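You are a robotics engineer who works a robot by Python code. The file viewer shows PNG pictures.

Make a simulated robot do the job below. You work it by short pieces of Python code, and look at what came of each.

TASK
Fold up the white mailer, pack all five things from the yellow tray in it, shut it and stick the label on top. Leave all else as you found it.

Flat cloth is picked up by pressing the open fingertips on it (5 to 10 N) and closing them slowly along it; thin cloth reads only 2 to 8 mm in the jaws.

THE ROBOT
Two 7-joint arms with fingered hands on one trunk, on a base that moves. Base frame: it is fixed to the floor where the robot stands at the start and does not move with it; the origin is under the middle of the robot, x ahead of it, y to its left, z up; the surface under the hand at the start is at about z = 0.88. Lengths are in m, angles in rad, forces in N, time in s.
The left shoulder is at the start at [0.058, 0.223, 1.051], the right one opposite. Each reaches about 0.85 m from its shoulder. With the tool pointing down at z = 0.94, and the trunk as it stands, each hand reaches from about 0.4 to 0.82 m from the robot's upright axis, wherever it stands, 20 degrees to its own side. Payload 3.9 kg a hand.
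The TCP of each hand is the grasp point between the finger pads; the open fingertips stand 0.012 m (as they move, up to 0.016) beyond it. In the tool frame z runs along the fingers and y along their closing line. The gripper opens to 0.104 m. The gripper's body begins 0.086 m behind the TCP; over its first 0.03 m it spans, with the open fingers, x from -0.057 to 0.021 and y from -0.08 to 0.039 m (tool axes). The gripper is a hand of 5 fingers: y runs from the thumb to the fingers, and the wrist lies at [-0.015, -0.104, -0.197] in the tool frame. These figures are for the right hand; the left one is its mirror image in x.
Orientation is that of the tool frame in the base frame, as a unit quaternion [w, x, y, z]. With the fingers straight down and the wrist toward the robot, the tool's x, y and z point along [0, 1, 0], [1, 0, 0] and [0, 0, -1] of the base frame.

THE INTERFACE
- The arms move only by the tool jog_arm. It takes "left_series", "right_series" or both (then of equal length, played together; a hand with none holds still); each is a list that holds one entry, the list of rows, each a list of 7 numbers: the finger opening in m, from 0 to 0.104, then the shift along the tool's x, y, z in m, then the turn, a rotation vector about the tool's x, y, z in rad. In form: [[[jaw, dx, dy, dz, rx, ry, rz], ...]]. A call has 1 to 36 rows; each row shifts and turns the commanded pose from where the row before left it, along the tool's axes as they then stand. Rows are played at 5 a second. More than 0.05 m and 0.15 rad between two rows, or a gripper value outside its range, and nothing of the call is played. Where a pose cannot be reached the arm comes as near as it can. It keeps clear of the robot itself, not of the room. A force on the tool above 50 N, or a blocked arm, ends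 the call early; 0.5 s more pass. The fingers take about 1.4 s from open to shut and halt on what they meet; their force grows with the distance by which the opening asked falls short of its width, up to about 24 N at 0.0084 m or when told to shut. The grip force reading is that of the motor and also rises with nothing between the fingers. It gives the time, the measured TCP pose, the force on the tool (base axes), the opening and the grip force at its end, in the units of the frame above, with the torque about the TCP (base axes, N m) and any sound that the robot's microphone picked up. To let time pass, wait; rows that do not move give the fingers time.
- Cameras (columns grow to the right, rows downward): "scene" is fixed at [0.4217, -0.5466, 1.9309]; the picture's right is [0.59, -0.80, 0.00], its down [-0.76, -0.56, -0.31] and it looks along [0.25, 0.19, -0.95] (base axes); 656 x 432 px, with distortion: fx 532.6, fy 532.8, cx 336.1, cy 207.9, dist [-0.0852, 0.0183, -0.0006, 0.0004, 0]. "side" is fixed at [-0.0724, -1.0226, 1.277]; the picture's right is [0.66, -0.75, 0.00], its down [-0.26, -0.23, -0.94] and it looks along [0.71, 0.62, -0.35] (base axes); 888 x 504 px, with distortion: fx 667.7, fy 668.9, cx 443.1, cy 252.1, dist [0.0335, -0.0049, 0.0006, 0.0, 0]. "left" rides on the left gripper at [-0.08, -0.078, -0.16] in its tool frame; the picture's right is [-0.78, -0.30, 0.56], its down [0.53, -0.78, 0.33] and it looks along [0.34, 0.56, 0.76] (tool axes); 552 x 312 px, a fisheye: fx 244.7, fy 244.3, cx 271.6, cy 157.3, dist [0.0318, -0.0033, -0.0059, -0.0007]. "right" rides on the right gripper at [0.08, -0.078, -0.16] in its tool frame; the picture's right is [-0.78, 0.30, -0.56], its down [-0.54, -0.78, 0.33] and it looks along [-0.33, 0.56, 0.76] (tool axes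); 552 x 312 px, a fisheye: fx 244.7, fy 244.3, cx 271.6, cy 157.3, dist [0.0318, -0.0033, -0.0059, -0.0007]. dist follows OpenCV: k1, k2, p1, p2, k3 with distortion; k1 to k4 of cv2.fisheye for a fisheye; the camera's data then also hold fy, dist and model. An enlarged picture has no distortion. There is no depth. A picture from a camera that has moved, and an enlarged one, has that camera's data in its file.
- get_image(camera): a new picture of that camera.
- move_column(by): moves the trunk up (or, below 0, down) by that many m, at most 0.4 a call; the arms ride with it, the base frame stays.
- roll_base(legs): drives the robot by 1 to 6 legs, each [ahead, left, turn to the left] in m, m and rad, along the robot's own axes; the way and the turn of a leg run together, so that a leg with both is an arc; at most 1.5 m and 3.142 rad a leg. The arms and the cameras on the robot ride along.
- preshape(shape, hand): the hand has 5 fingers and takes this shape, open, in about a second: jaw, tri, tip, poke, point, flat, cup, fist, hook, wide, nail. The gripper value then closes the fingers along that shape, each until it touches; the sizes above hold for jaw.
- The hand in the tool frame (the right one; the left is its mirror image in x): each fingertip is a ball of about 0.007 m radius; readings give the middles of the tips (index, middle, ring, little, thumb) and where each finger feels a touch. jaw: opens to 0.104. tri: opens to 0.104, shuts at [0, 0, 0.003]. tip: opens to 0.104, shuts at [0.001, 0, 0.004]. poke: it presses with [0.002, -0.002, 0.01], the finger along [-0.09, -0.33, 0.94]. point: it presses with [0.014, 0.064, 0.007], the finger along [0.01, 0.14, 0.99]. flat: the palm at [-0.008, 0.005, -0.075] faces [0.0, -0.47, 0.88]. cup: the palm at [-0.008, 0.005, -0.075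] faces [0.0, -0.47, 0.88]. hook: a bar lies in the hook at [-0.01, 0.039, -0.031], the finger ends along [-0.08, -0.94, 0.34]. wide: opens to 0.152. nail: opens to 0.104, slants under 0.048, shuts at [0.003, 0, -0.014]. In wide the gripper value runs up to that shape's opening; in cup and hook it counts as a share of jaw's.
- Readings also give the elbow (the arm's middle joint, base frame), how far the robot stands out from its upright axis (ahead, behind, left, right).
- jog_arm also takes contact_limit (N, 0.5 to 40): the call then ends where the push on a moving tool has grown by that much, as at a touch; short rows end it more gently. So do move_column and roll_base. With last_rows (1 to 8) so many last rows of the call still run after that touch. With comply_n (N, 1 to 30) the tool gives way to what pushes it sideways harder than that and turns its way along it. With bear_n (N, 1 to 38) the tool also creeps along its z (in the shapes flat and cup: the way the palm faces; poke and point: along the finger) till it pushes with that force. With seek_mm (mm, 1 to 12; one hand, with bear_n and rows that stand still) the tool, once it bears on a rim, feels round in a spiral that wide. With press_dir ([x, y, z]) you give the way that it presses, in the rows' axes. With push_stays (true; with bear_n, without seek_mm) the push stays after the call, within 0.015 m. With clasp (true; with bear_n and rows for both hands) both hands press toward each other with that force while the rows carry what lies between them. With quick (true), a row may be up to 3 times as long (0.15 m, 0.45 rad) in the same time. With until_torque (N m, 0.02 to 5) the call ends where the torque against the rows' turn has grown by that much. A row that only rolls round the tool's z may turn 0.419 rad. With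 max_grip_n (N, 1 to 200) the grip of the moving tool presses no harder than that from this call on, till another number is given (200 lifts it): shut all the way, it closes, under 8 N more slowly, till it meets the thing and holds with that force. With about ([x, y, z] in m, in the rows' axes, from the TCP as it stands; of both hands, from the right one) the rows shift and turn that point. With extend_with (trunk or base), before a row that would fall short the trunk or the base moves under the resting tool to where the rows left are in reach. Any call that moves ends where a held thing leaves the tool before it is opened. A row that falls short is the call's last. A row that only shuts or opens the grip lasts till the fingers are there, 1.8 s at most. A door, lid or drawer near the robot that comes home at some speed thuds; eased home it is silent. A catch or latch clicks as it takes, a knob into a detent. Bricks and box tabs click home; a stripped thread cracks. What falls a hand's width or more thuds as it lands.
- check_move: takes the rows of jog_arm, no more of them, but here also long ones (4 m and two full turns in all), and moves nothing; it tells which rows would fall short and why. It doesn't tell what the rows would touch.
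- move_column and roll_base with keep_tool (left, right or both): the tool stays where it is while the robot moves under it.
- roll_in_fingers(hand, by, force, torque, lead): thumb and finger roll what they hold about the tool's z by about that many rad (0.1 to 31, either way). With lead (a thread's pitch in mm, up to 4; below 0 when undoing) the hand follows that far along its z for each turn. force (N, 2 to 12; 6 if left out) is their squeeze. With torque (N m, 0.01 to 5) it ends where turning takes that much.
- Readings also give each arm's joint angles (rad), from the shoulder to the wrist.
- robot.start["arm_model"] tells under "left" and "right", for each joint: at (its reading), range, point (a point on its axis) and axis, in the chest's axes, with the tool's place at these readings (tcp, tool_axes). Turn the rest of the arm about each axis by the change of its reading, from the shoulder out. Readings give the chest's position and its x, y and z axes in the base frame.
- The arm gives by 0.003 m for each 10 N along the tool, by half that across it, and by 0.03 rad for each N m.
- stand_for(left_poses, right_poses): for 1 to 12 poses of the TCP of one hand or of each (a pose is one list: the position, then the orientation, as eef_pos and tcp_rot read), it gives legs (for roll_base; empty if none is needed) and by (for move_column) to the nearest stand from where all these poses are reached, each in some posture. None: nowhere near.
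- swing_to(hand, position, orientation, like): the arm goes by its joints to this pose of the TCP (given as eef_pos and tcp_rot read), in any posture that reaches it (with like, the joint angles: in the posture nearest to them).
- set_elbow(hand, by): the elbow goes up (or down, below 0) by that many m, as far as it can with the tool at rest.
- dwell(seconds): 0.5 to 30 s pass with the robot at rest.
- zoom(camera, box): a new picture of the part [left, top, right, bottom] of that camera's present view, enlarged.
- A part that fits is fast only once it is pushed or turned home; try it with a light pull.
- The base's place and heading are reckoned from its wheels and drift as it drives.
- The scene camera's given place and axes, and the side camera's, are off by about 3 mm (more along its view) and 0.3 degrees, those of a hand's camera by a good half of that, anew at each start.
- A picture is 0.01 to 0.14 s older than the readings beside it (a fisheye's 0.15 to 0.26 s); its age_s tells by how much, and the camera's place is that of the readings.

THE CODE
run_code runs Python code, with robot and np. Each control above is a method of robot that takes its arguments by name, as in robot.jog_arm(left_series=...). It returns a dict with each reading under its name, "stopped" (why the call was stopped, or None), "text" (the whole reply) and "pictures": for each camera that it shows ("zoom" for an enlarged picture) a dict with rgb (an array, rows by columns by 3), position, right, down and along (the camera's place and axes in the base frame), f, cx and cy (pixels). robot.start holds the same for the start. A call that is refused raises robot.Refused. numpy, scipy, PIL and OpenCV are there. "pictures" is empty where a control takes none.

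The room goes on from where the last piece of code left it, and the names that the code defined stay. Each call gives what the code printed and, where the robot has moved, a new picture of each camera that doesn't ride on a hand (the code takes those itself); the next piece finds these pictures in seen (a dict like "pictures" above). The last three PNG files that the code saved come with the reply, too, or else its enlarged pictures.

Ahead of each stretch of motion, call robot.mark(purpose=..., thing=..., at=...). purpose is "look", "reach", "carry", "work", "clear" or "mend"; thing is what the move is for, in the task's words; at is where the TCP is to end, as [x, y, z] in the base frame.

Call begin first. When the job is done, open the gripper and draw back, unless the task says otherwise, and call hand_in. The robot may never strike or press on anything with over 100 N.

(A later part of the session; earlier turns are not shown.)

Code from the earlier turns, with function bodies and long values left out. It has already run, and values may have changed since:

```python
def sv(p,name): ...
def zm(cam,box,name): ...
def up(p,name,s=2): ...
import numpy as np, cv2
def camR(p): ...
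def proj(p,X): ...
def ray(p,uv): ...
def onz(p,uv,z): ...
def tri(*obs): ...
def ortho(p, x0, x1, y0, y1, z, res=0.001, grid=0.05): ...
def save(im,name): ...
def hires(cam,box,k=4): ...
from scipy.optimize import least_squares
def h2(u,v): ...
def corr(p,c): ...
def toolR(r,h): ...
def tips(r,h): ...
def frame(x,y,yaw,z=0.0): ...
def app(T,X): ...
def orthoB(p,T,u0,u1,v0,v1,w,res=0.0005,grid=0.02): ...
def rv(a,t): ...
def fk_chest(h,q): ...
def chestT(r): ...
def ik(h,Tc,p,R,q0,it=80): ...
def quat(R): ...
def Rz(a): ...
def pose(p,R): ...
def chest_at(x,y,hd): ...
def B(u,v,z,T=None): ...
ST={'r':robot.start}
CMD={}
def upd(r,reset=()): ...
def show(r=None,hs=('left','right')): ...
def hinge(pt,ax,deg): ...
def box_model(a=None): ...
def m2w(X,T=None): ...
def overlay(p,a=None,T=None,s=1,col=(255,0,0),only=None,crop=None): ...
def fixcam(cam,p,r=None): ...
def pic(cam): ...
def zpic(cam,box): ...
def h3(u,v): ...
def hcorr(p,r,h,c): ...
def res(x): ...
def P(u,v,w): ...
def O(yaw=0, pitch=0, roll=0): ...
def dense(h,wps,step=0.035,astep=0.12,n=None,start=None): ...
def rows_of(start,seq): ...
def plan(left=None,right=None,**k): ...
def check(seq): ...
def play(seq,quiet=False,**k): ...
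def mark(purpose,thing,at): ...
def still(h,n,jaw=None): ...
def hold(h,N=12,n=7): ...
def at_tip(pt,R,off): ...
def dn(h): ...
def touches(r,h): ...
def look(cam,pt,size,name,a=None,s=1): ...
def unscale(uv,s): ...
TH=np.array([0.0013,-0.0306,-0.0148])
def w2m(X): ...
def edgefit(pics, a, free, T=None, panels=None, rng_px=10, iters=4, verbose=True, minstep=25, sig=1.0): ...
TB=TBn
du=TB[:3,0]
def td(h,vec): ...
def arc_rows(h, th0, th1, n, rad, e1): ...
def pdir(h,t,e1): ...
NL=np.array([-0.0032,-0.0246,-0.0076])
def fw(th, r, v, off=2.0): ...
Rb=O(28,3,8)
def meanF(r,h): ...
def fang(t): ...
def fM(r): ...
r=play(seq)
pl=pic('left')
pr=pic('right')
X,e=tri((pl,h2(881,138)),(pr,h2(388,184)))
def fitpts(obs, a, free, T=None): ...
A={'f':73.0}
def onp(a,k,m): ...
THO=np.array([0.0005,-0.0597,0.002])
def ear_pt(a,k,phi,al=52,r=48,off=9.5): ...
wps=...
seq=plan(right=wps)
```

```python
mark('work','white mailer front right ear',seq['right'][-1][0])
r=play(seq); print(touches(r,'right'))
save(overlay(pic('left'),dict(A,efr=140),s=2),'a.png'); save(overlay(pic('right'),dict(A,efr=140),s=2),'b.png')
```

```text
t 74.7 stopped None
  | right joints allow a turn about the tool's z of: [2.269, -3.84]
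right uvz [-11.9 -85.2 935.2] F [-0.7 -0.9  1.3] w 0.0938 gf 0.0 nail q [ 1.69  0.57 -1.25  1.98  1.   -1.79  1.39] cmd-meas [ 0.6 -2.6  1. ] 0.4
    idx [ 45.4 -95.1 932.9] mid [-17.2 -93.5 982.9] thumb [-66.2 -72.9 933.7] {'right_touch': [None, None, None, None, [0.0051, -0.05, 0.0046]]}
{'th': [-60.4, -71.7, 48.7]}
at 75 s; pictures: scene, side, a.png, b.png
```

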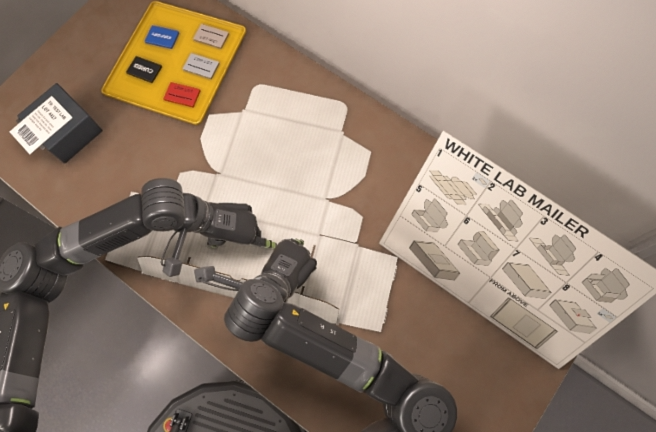

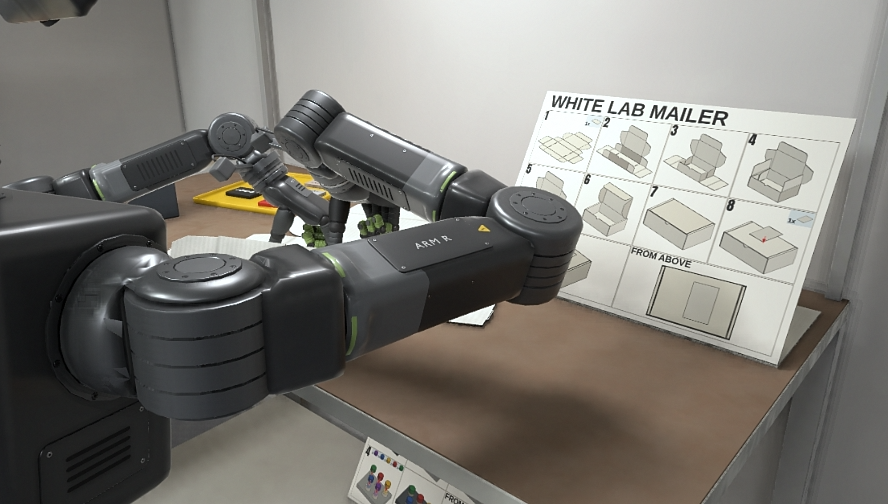

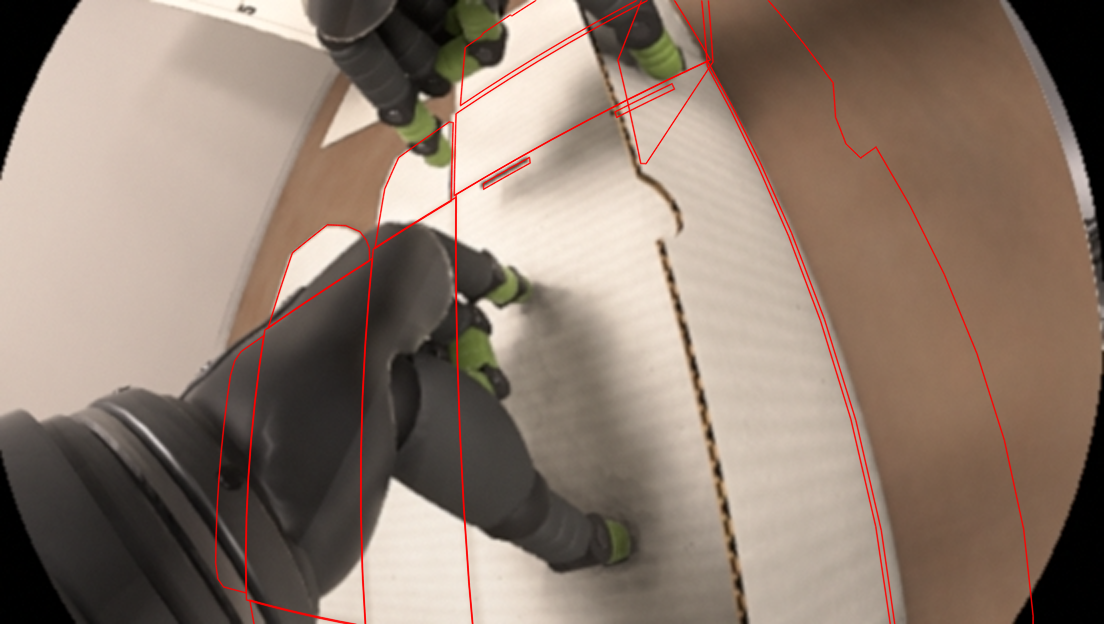

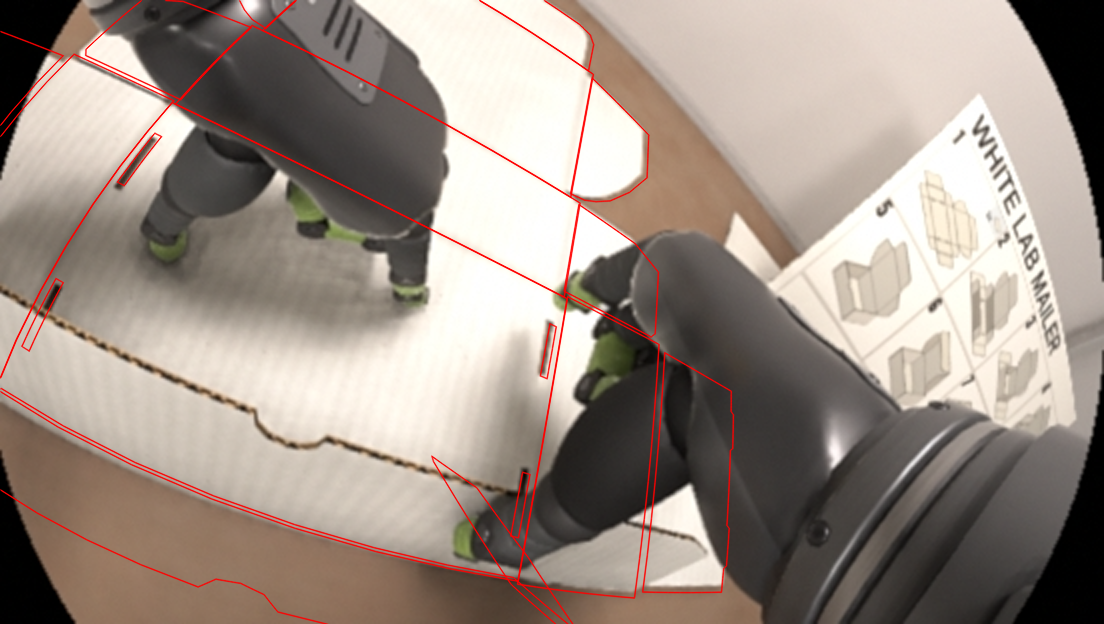

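```python
A2={'f':78.0}
wps=[(at_tip(P(-100,-110,52),O(0,4),THO),O(0,4),0.104,0.022),(at_tip(P(-120,-160,36),O(14,16),THO),O(14,16),0.104,0.02),(at_tip(ear_pt(A,'efr',-8,64,19),O(20,24),THO),O(20,24),0.104,0.015)]
for ph in (12,35,60,85,110,135,158):
    Rk=O(np.interp(ph,[0,120],[20,-10]),np.interp(ph,[20,100],[24,0])); aa={'f':np.interp(ph,[0,30,90,158],[76,81,74,68])}
    pt=ear_pt(aa,'efr',ph,np.interp(ph,[60,130],[64,58]),19); wps.append((at_tip(pt,Rk,THO),Rk,0.104,0.012))
    print(ph,np.round(w2m(pt)))
seq=plan(right=wps); check(seq)
n1=len(seq['right'])
for i,s in enumerate(seq['right']): print(i,np.round(w2m(s[0]+s[1]@THO)))
```

```text
12 [ -82. -187.   18.]
35 [ -56. -180.   22.]
60 [ -36. -163.   28.]
85 [ -28. -137.   33.]
110 [ -31. -111.   35.]
135 [-43. -88.  33.]
158 [-60. -72.  28.]
21 rows; every row is in reach
right fingertips at the last pose, as now bent (base frame): [[0.595, -0.339, 0.908], [0.536, -0.36, 0.957], [0.536, -0.376, 0.965], [0.537, -0.388, 0.972], [0.482, -0.359, 0.909]]
0 [-89. -96.  53.]
1 [-103. -115.   51.]
2 [-112. -134.   46.]
3 [-119. -152.   39.]
4 [-119. -167.   31.]
5 [-110. -181.   15.]
6 [ -99. -186.   12.]
7 [ -88. -187.   17.]
8 [ -78. -187.   19.]
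9 [ -67. -185.   20.]
10 [ -57. -181.   22.]
11 [ -47. -175.   25.]
12 [ -38. -166.   27.]
13 [ -33. -154.   30.]
14 [ -28. -139.   33.]
15 [ -28. -124.   34.]
16 [ -31. -110.   35.]
17 [-37. -98.  34.]
18 [-44. -88.  33.]
19 [-51. -80.  31.]
20 [-60. -72.  28.]
at 77 s; pictures: scene, side
```

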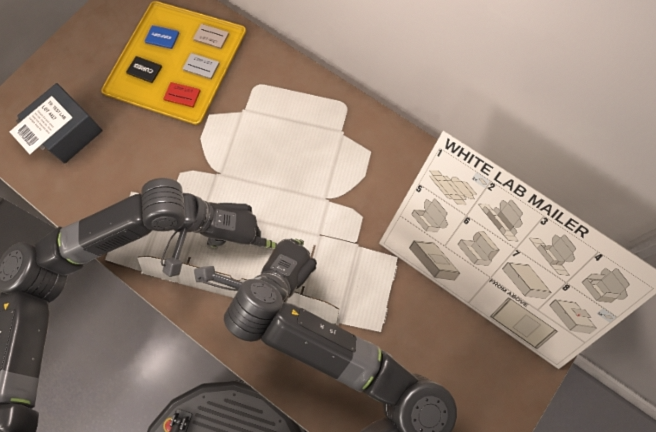

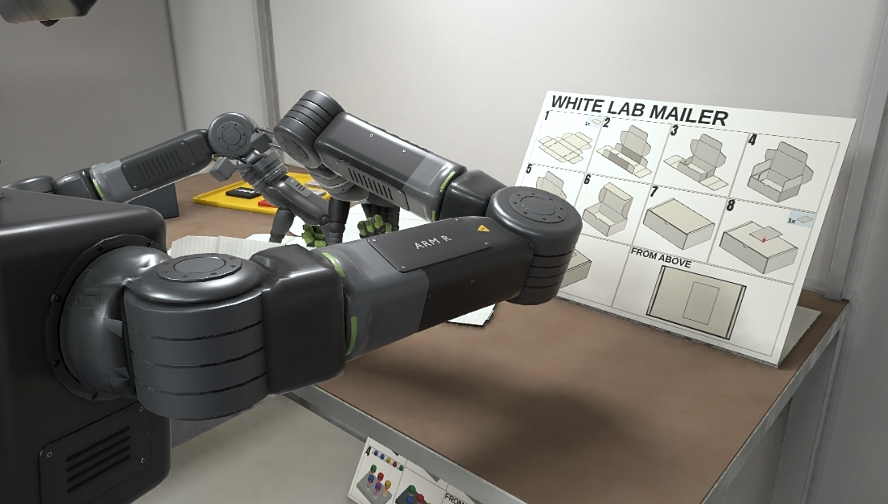

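```python
mark('work','white mailer front right ear',seq['right'][-1][0])
r=play({'right':seq['right'][:13]}); print(touches(r,'right'),r.get('right_touch'))
save(overlay(pic('left'),dict(f=80,efr=55),s=2),'a.png'); save(overlay(pic('right'),dict(f=80,efr=55),s=2),'b.png')
```

```text
t 81.5 stopped None
  | right joints allow a turn about the tool's z of: [2.094, -3.665]
right uvz [  20.1 -159.3  922.7] F [-0.6 -0.5  0.7] w 0.0974 gf 0.0 nail q [ 1.54  0.91 -1.19  2.1   0.83 -1.35  1.02] cmd-meas [-0.5 -1.3  2. ] 0.5
    idx [  77.  -153.2  933.7] mid [   6.7 -169.8  968.3] thumb [ -36.7 -165.3  907.1] {'right_touch': [None, None, None, None, [0.0083, -0.0441, -0.0398]]}
{'th': [-32.4, -156.8, 69.5]} [None, None, None, None, [0.0083, -0.0441, -0.0398]]
at 82 s; pictures: scene, side, a.png, b.png
```

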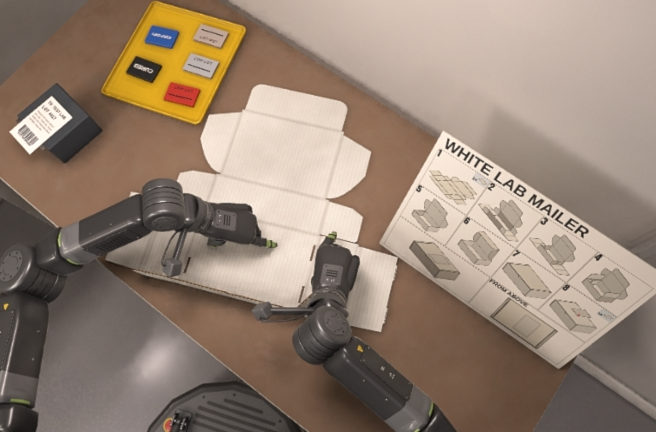

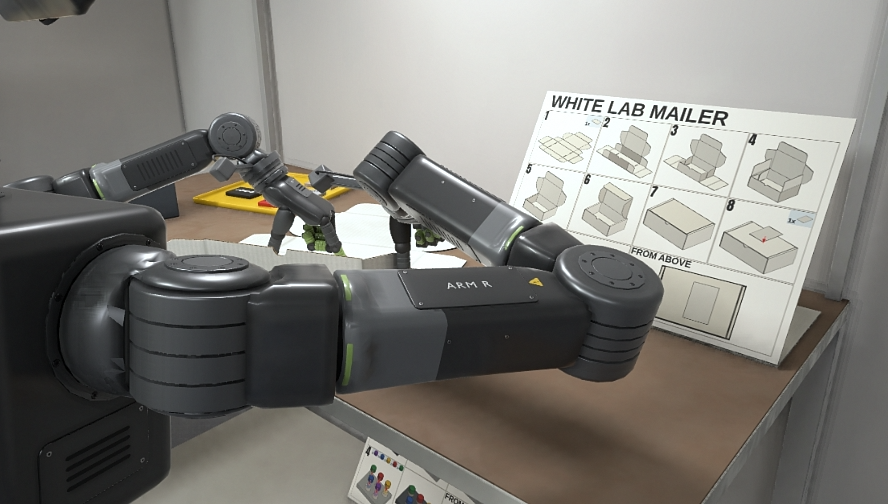

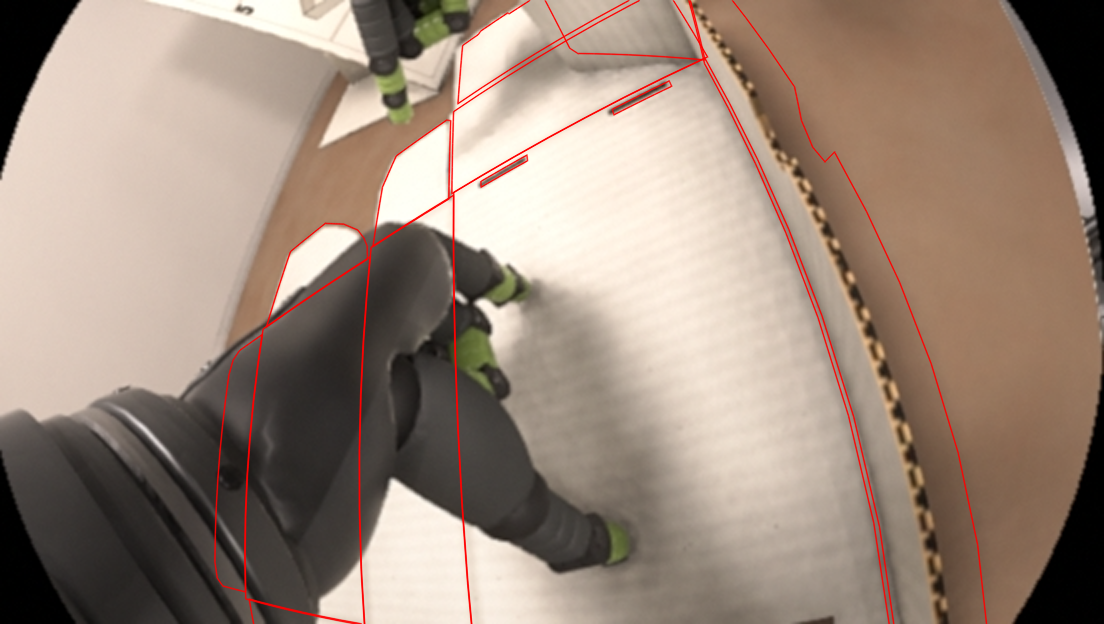

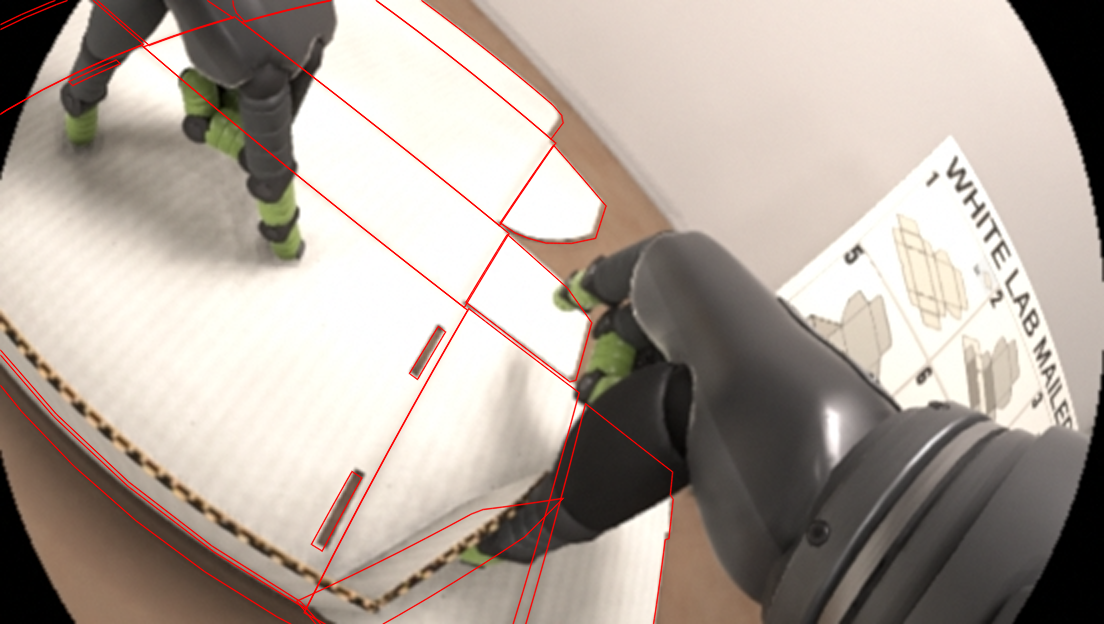

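```python
r=play({'right':seq['right'][13:]+[seq['right'][-1]]*3}); print(touches(r,'right'),r.get('right_touch'),meanF(r,'right'))
pl=pic('left'); pr=pic('right')
save(overlay(pl,dict(f=65,efr=140),s=2),'a.png'); save(overlay(pr,dict(f=65,efr=140),s=2),'b.png')
```

```text
t 86.6 stopped None
  | right joints allow a turn about the tool's z of: [2.269, -3.84]
right uvz [ -1.4 -82.1 908.6] F [1.1 0.  0.6] w 0.0936 gf 0.1 nail q [ 1.62  0.56 -1.25  1.96  0.92 -1.76  1.37] cmd-meas [-0.2 -1.1  3. ] 0.3
    idx [ 56.  -92.1 906.2] mid [ -6.6 -90.2 956.3] thumb [-55.3 -72.2 906.2] {'right_touch': [None, None, None, None, [0.0053, -0.0621, 0.0092]]}
{'th': [-61.7, -66.4, 17.6]} [None, None, None, None, [0.0053, -0.0621, 0.0092]] [-0.12 -0.29  0.38]
at 87 s; pictures: scene, side, a.png, b.png
```

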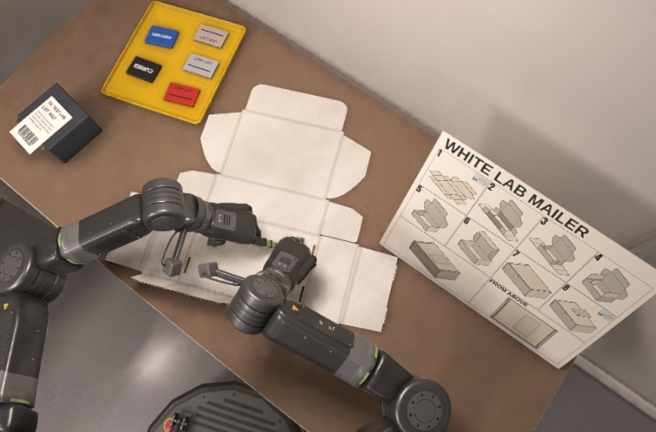

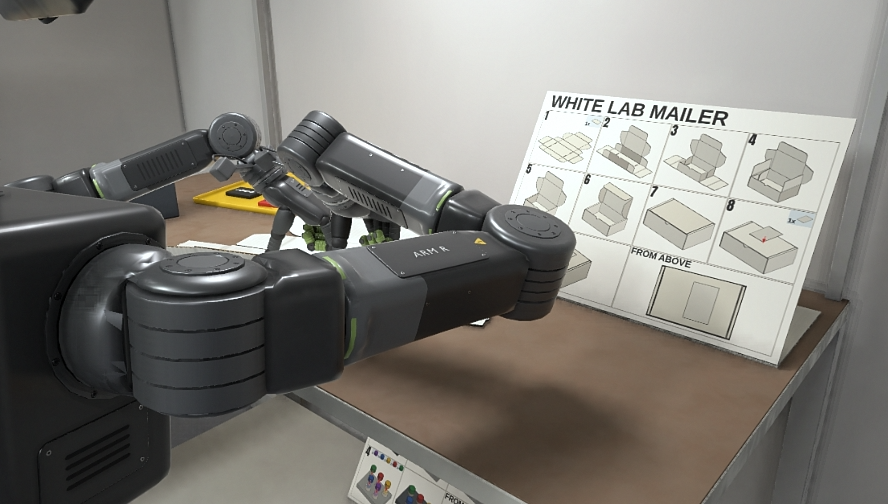

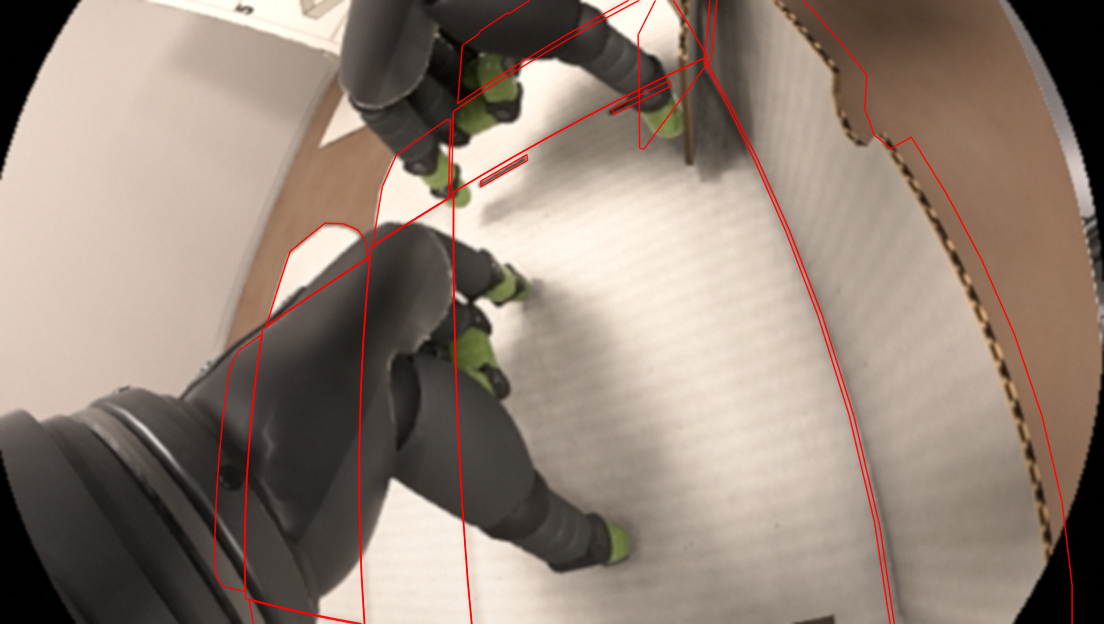

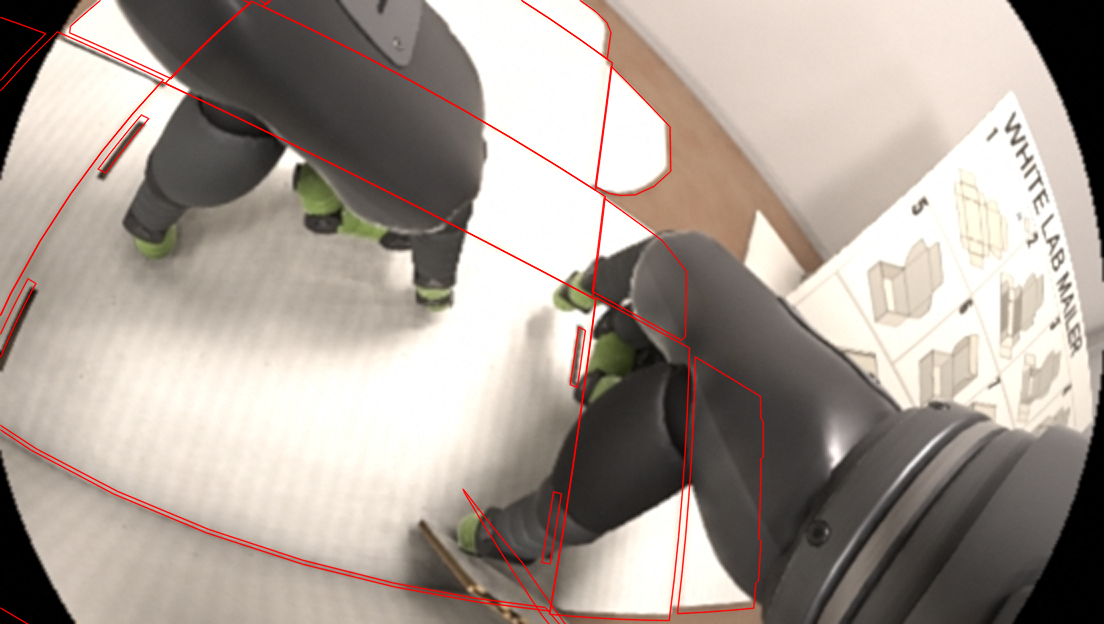

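```python
IX=np.array([0.0007,0.0298,-0.0147])
Rw=O(12,-8,0)
mark('reach','white mailer lid',at_tip(P(318,-142,8),Rw,IX))
seq=plan(right=[(at_tip(P(-38,-92,34),O(-8),THO),O(-8),0.104,0.016),(at_tip(P(-22,-125,38),O(-2),THO),O(-2),0.104,0.018),(at_tip(P(5,-155,45),O(5),THO),O(5),0.104,0.025),(P(170,-160,45),O(10,-4),0.06,0.035)])
check(seq); r=play(seq)
check(plan(right=[(at_tip(P(318,-142,8),Rw,IX),Rw,0.046)]))
pl=pic('left'); ps=zpic('scene',[180,200,360,360]); 
save(overlay(pl,dict(f=73,efr=95),s=2),'a.png'); save(overlay(ps,dict(f=73,efr=95),s=2),'b.png')
```

```text
9 rows; every row is in reach
right fingertips at the last pose, as now bent (base frame): [[0.775, -0.331, 0.919], [0.73, -0.369, 0.972], [0.736, -0.384, 0.98], [0.742, -0.395, 0.987], [0.678, -0.388, 0.927]]
t 89.4 stopped None
  | right joints allow a turn about the tool's z of: [1.396, -0.873]
right uvz [ 171.3 -156.5  925.2] F [ 0.7  0.1 -0.6] w 0.0625 gf 6.7 nail q [ 1.68  0.45 -1.18  1.09  1.14 -1.34  0.38] cmd-meas [-1.3 -3.5  1.8] 0.5
    idx [ 208.9 -149.8  924.2] mid [ 172.5 -165.6  973. ] thumb [ 134.6 -162.9  932.4] {}
4 rows; right hand would fall short: row 3, 4 (row 3: the arm is stretched; short by 0.024 m and 0.017 rad; no clear posture reaches the last pose from here; it does with the base 0.1 m ahead and 0.0 to the left and the trunk moved by -0.15; with extend_with the robot looks for a place from which the rows are in reach)
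right fingertips at the last pose, as now bent (base frame): [[0.863, -0.288, 0.874], [0.839, -0.315, 0.924], [0.846, -0.33, 0.933], [0.852, -0.339, 0.94], [0.8, -0.329, 0.888]]
at 90 s; pictures: scene, side, a.png, b.png
```

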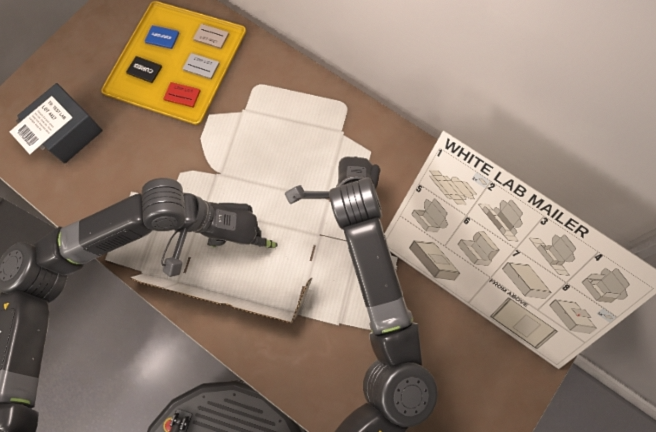

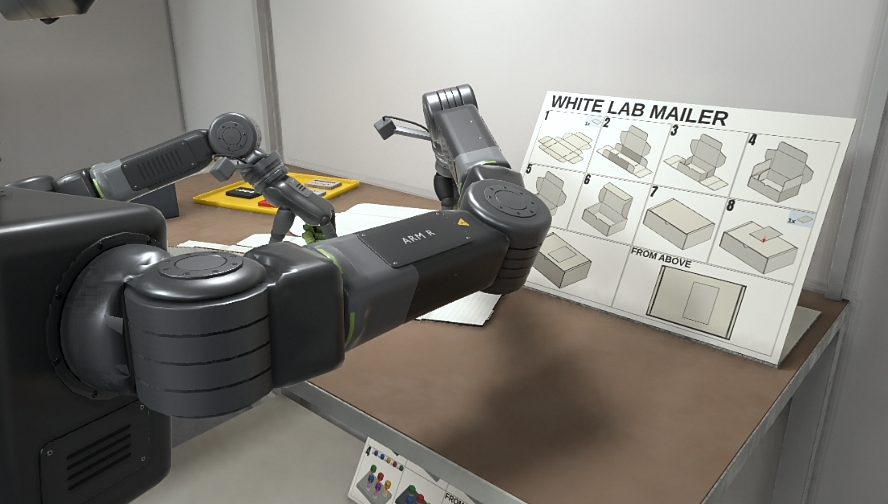

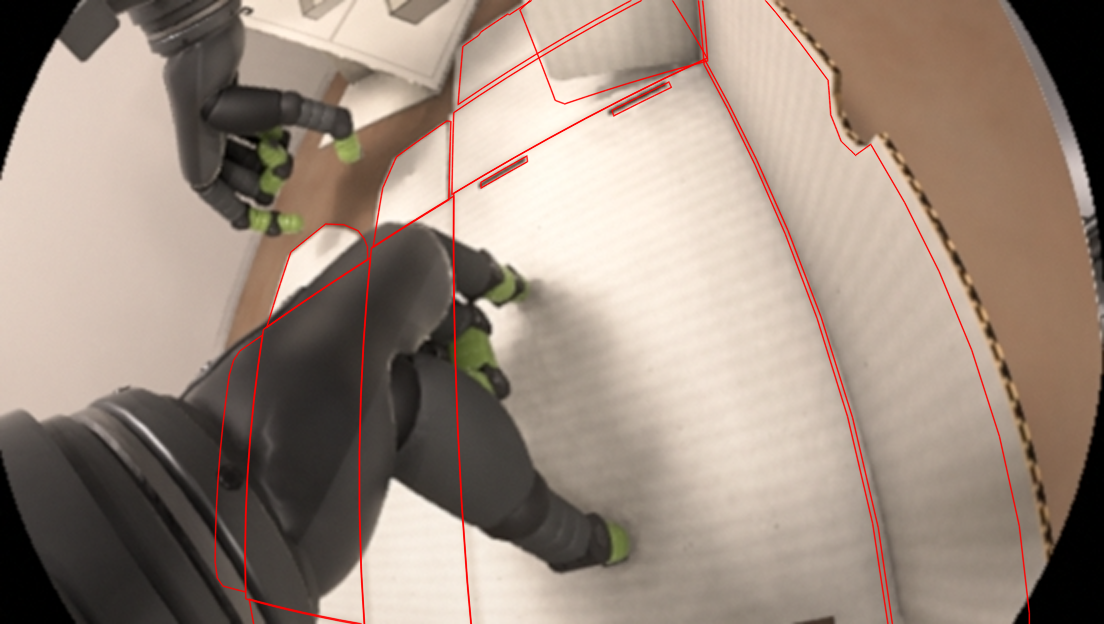

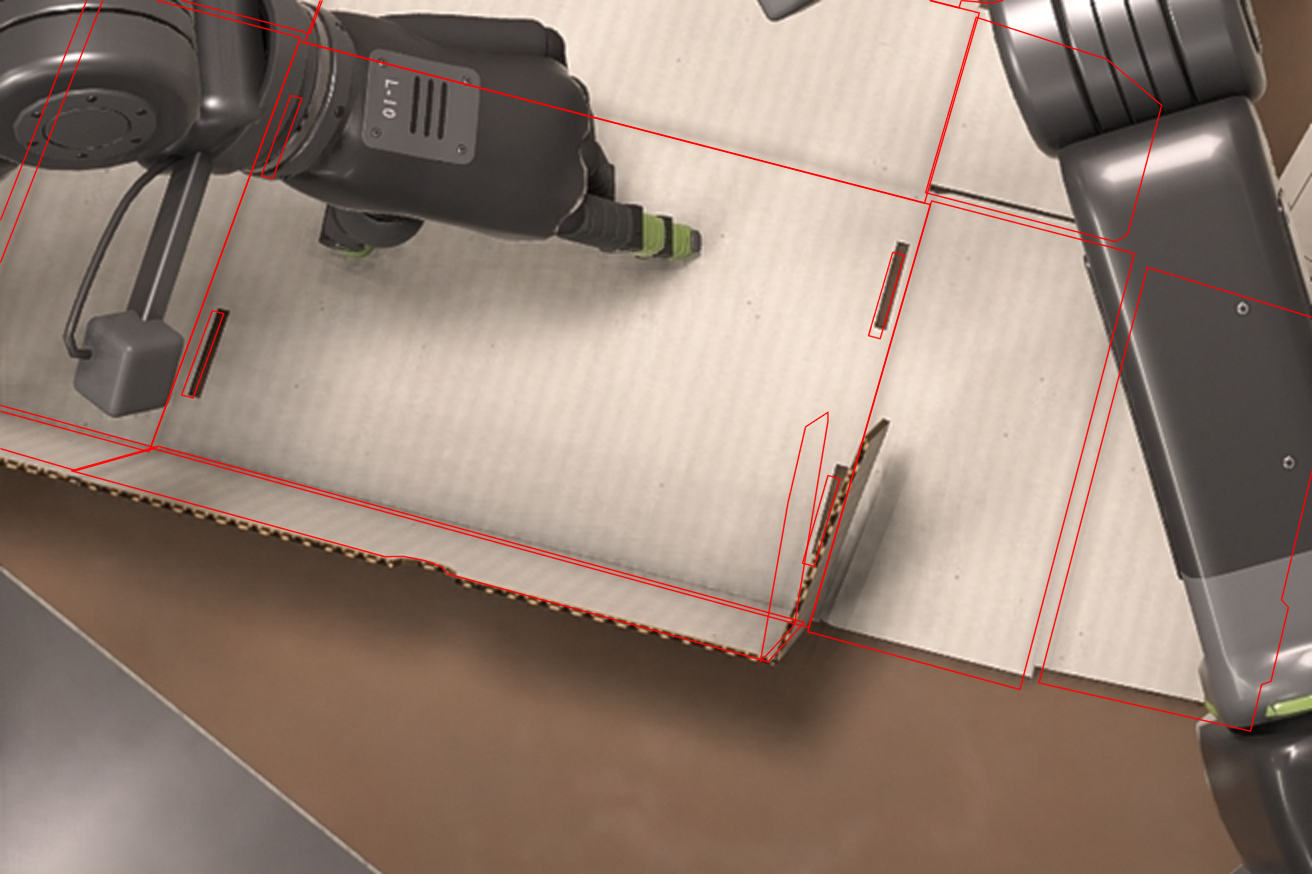

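```python
upd(ST['r'],['left']); CMD['left'][2]=0.104
p0=CMD['left'][0].copy(); R0=CMD['left'][1]
mark('work','white mailer',p0-du*0.048)
seq=plan(left=[(p0-du*0.048,R0,0.104,0.008)]); seq['left']+=[seq['left'][-1]]*2
r=play(seq,bear_n=20,push_stays=True); print(touches(r,'left'))
TB=TB@frame(-0.044,0,0)
ps=zpic('scene',[95,75,410,375])
A={'f':72.0,'efr':80.0}
TBn,_=edgefit([ps],A,['x','y','yaw'],panels=['tuck','wl','wr','ebl','ebr','il','ir','slotr1','slotl-1'],rng_px=14,iters=7)
TB=TBn; du=TB[:3,0]; dv=TB[:3,1]; save(overlay(ps,A,s=2),'a.png'); show()
```

```text
t 91.8 stopped None
  | left joints allow a turn about the tool's z of: [2.618, -3.491]
left uvz [-21.8  19.3 888.8] F [ 6.8 -1.4 19.3] w 0.0943 gf 0.0 nail q [ 1.47  0.48 -1.1   1.72  1.46 -1.31 -0.14] cmd-meas [0. 0. 0.] 0.0
    idx [ -6.9 -39.9 887.4] mid [-14.1  24.8 935.7] thumb [-34.9  77.2 888.8] {'left_touch': [[-0.0011, 0.0609, 0.0059], None, None, None, [-0.0012, -0.0652, 0.0071]]}
{'idx': [-7.5, -39.8, 0.1], 'th': [-39.3, 82.2, 0.5]}
{'x': 0.4718, 'y': -0.2837, 'yaw': 20.2065} n 47 inl 30 med 0.65
t 91.8 stopped None
  | left joints allow a turn about the tool's z of: [2.618, -3.491]
left uvz [ 17.9  15.8 888.8] F [ 6.9 -1.4 19.3] w 0.0943 gf 0.0 nail q [ 1.47  0.48 -1.1   1.72  1.46 -1.31 -0.14] cmd-meas [0. 0. 0.] 0.0
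    idx [ 33.1 -43.2 887.4] mid [ 25.5  21.4 935.7] thumb [  4.4  73.6 888.8] {'left_touch': [[-0.0011, 0.0609, 0.0059], None, None, None, [-0.0012, -0.0652, 0.0071]]}
right uvz [ 212.3 -158.3  923.8] F [-0.2 -0.6  0.7] w 0.0601 gf 0.1 nail q [ 1.68  0.45 -1.18  1.09  1.14 -1.34  0.39] cmd-meas [-1.4 -3.8  3.2] 0.5
    idx [ 248.  -150.9  925.4] mid [ 213.5 -167.5  971.6] thumb [ 175.2 -165.3  932.1] {}
at 92 s; pictures: scene, side, a.png
```

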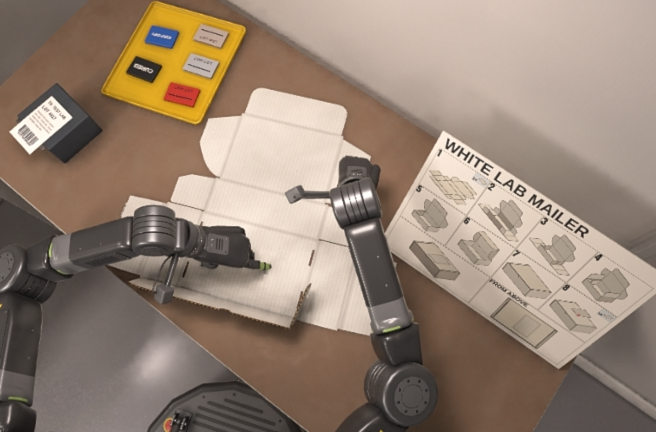

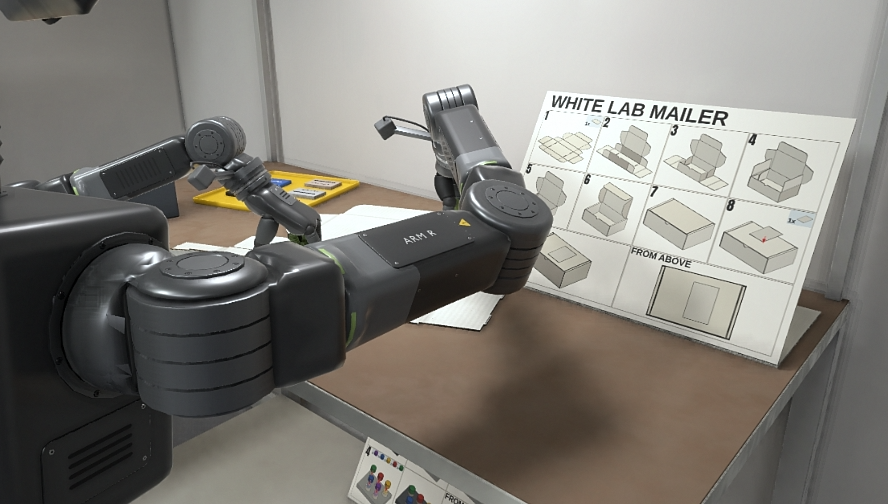

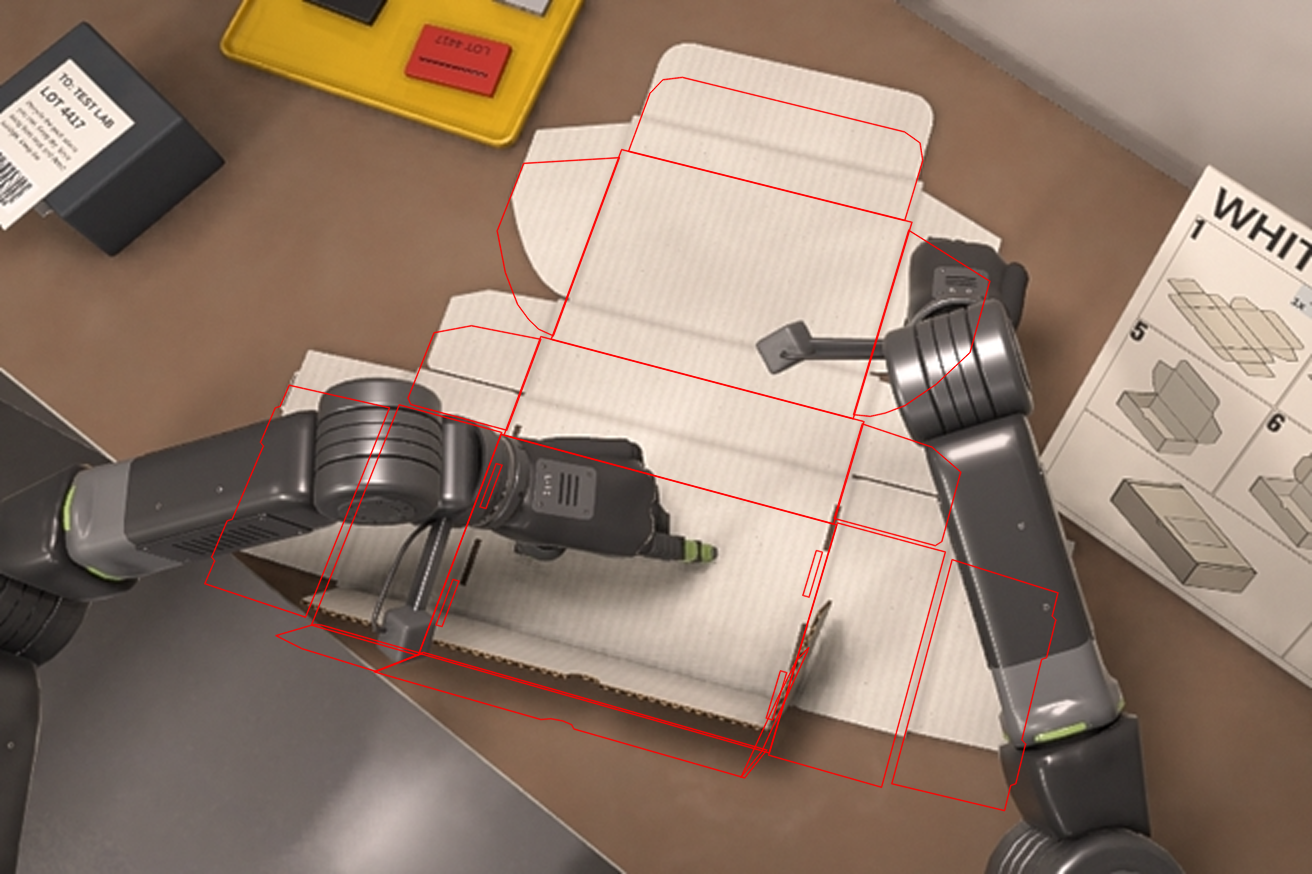

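```python
TB=TB@frame(0.032,0.003,0)
TB,_=edgefit([ps],A,['x','y','yaw'],panels=['tuck','wl','wr','ebl','ebr','il','ir','slotr1','slotl-1'],rng_px=14,iters=7)
du=TB[:3,0]; dv=TB[:3,1]
mark('reach','white mailer lid',np.array(ST['r']['right_eef_pos'])+du*0.04)
r=robot.roll_base(legs=[[0.04,0,0]],keep_tool='left'); upd(r,['left','right']); show(); print(r['robot x, y, heading'],r.get('left_still pressing with'))
ps=zpic('scene',[95,75,410,375]); pl=pic('left'); pr=pic('right')
Ts,_=edgefit([ps],A,['x','y','yaw'],panels=['tuck','wl','wr','ebl','ebr','il','ir','slotr1','slotl-1'],rng_px=10,iters=6)
save(overlay(ps,A,Ts,s=2),'a.png'); save(overlay(pl,A,Ts,s=2),'b.png'); save(overlay(pr,A,Ts,s=2),'c.png')
```

```text
{'x': 0.5045, 'y': -0.2765, 'yaw': 21.12} n 217 inl 215 med 0.44
t 93.6 stopped None
left uvz [-17.   20.1 889.6] F [ 3.1 -0.  21. ] w 0.0957 gf 0.0 nail q [ 1.45  0.52 -1.1   1.88  1.43 -1.31 -0.02] cmd-meas [0. 0. 0.] 0.0
    idx [ -2.7 -37.9 888.5] mid [ -9.2  25.7 936.5] thumb [-29.3  78.2 889.4] {'left_touch': [[-0.0004, 0.0608, 0.006], None, None, None, [-0.001, -0.0644, 0.0068]]}
right uvz [ 215.6 -158.4  925.2] F [-0.2  0.5 -0.1] w 0.0601 gf 0.1 nail q [ 1.68  0.45 -1.18  1.09  1.14 -1.34  0.39] cmd-meas [0. 0. 0.] 0.0
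    idx [ 251.5 -151.5  926.9] mid [ 216.6 -167.5  973. ] thumb [ 178.4 -164.8  933.4] {}
[0.0484, -0.4158, 0.338] 20
{'x': 0.5028, 'y': -0.2769, 'yaw': 21.207} n 234 inl 227 med 0.48
at 94 s; pictures: scene, side, a.png, b.png, c.png
```

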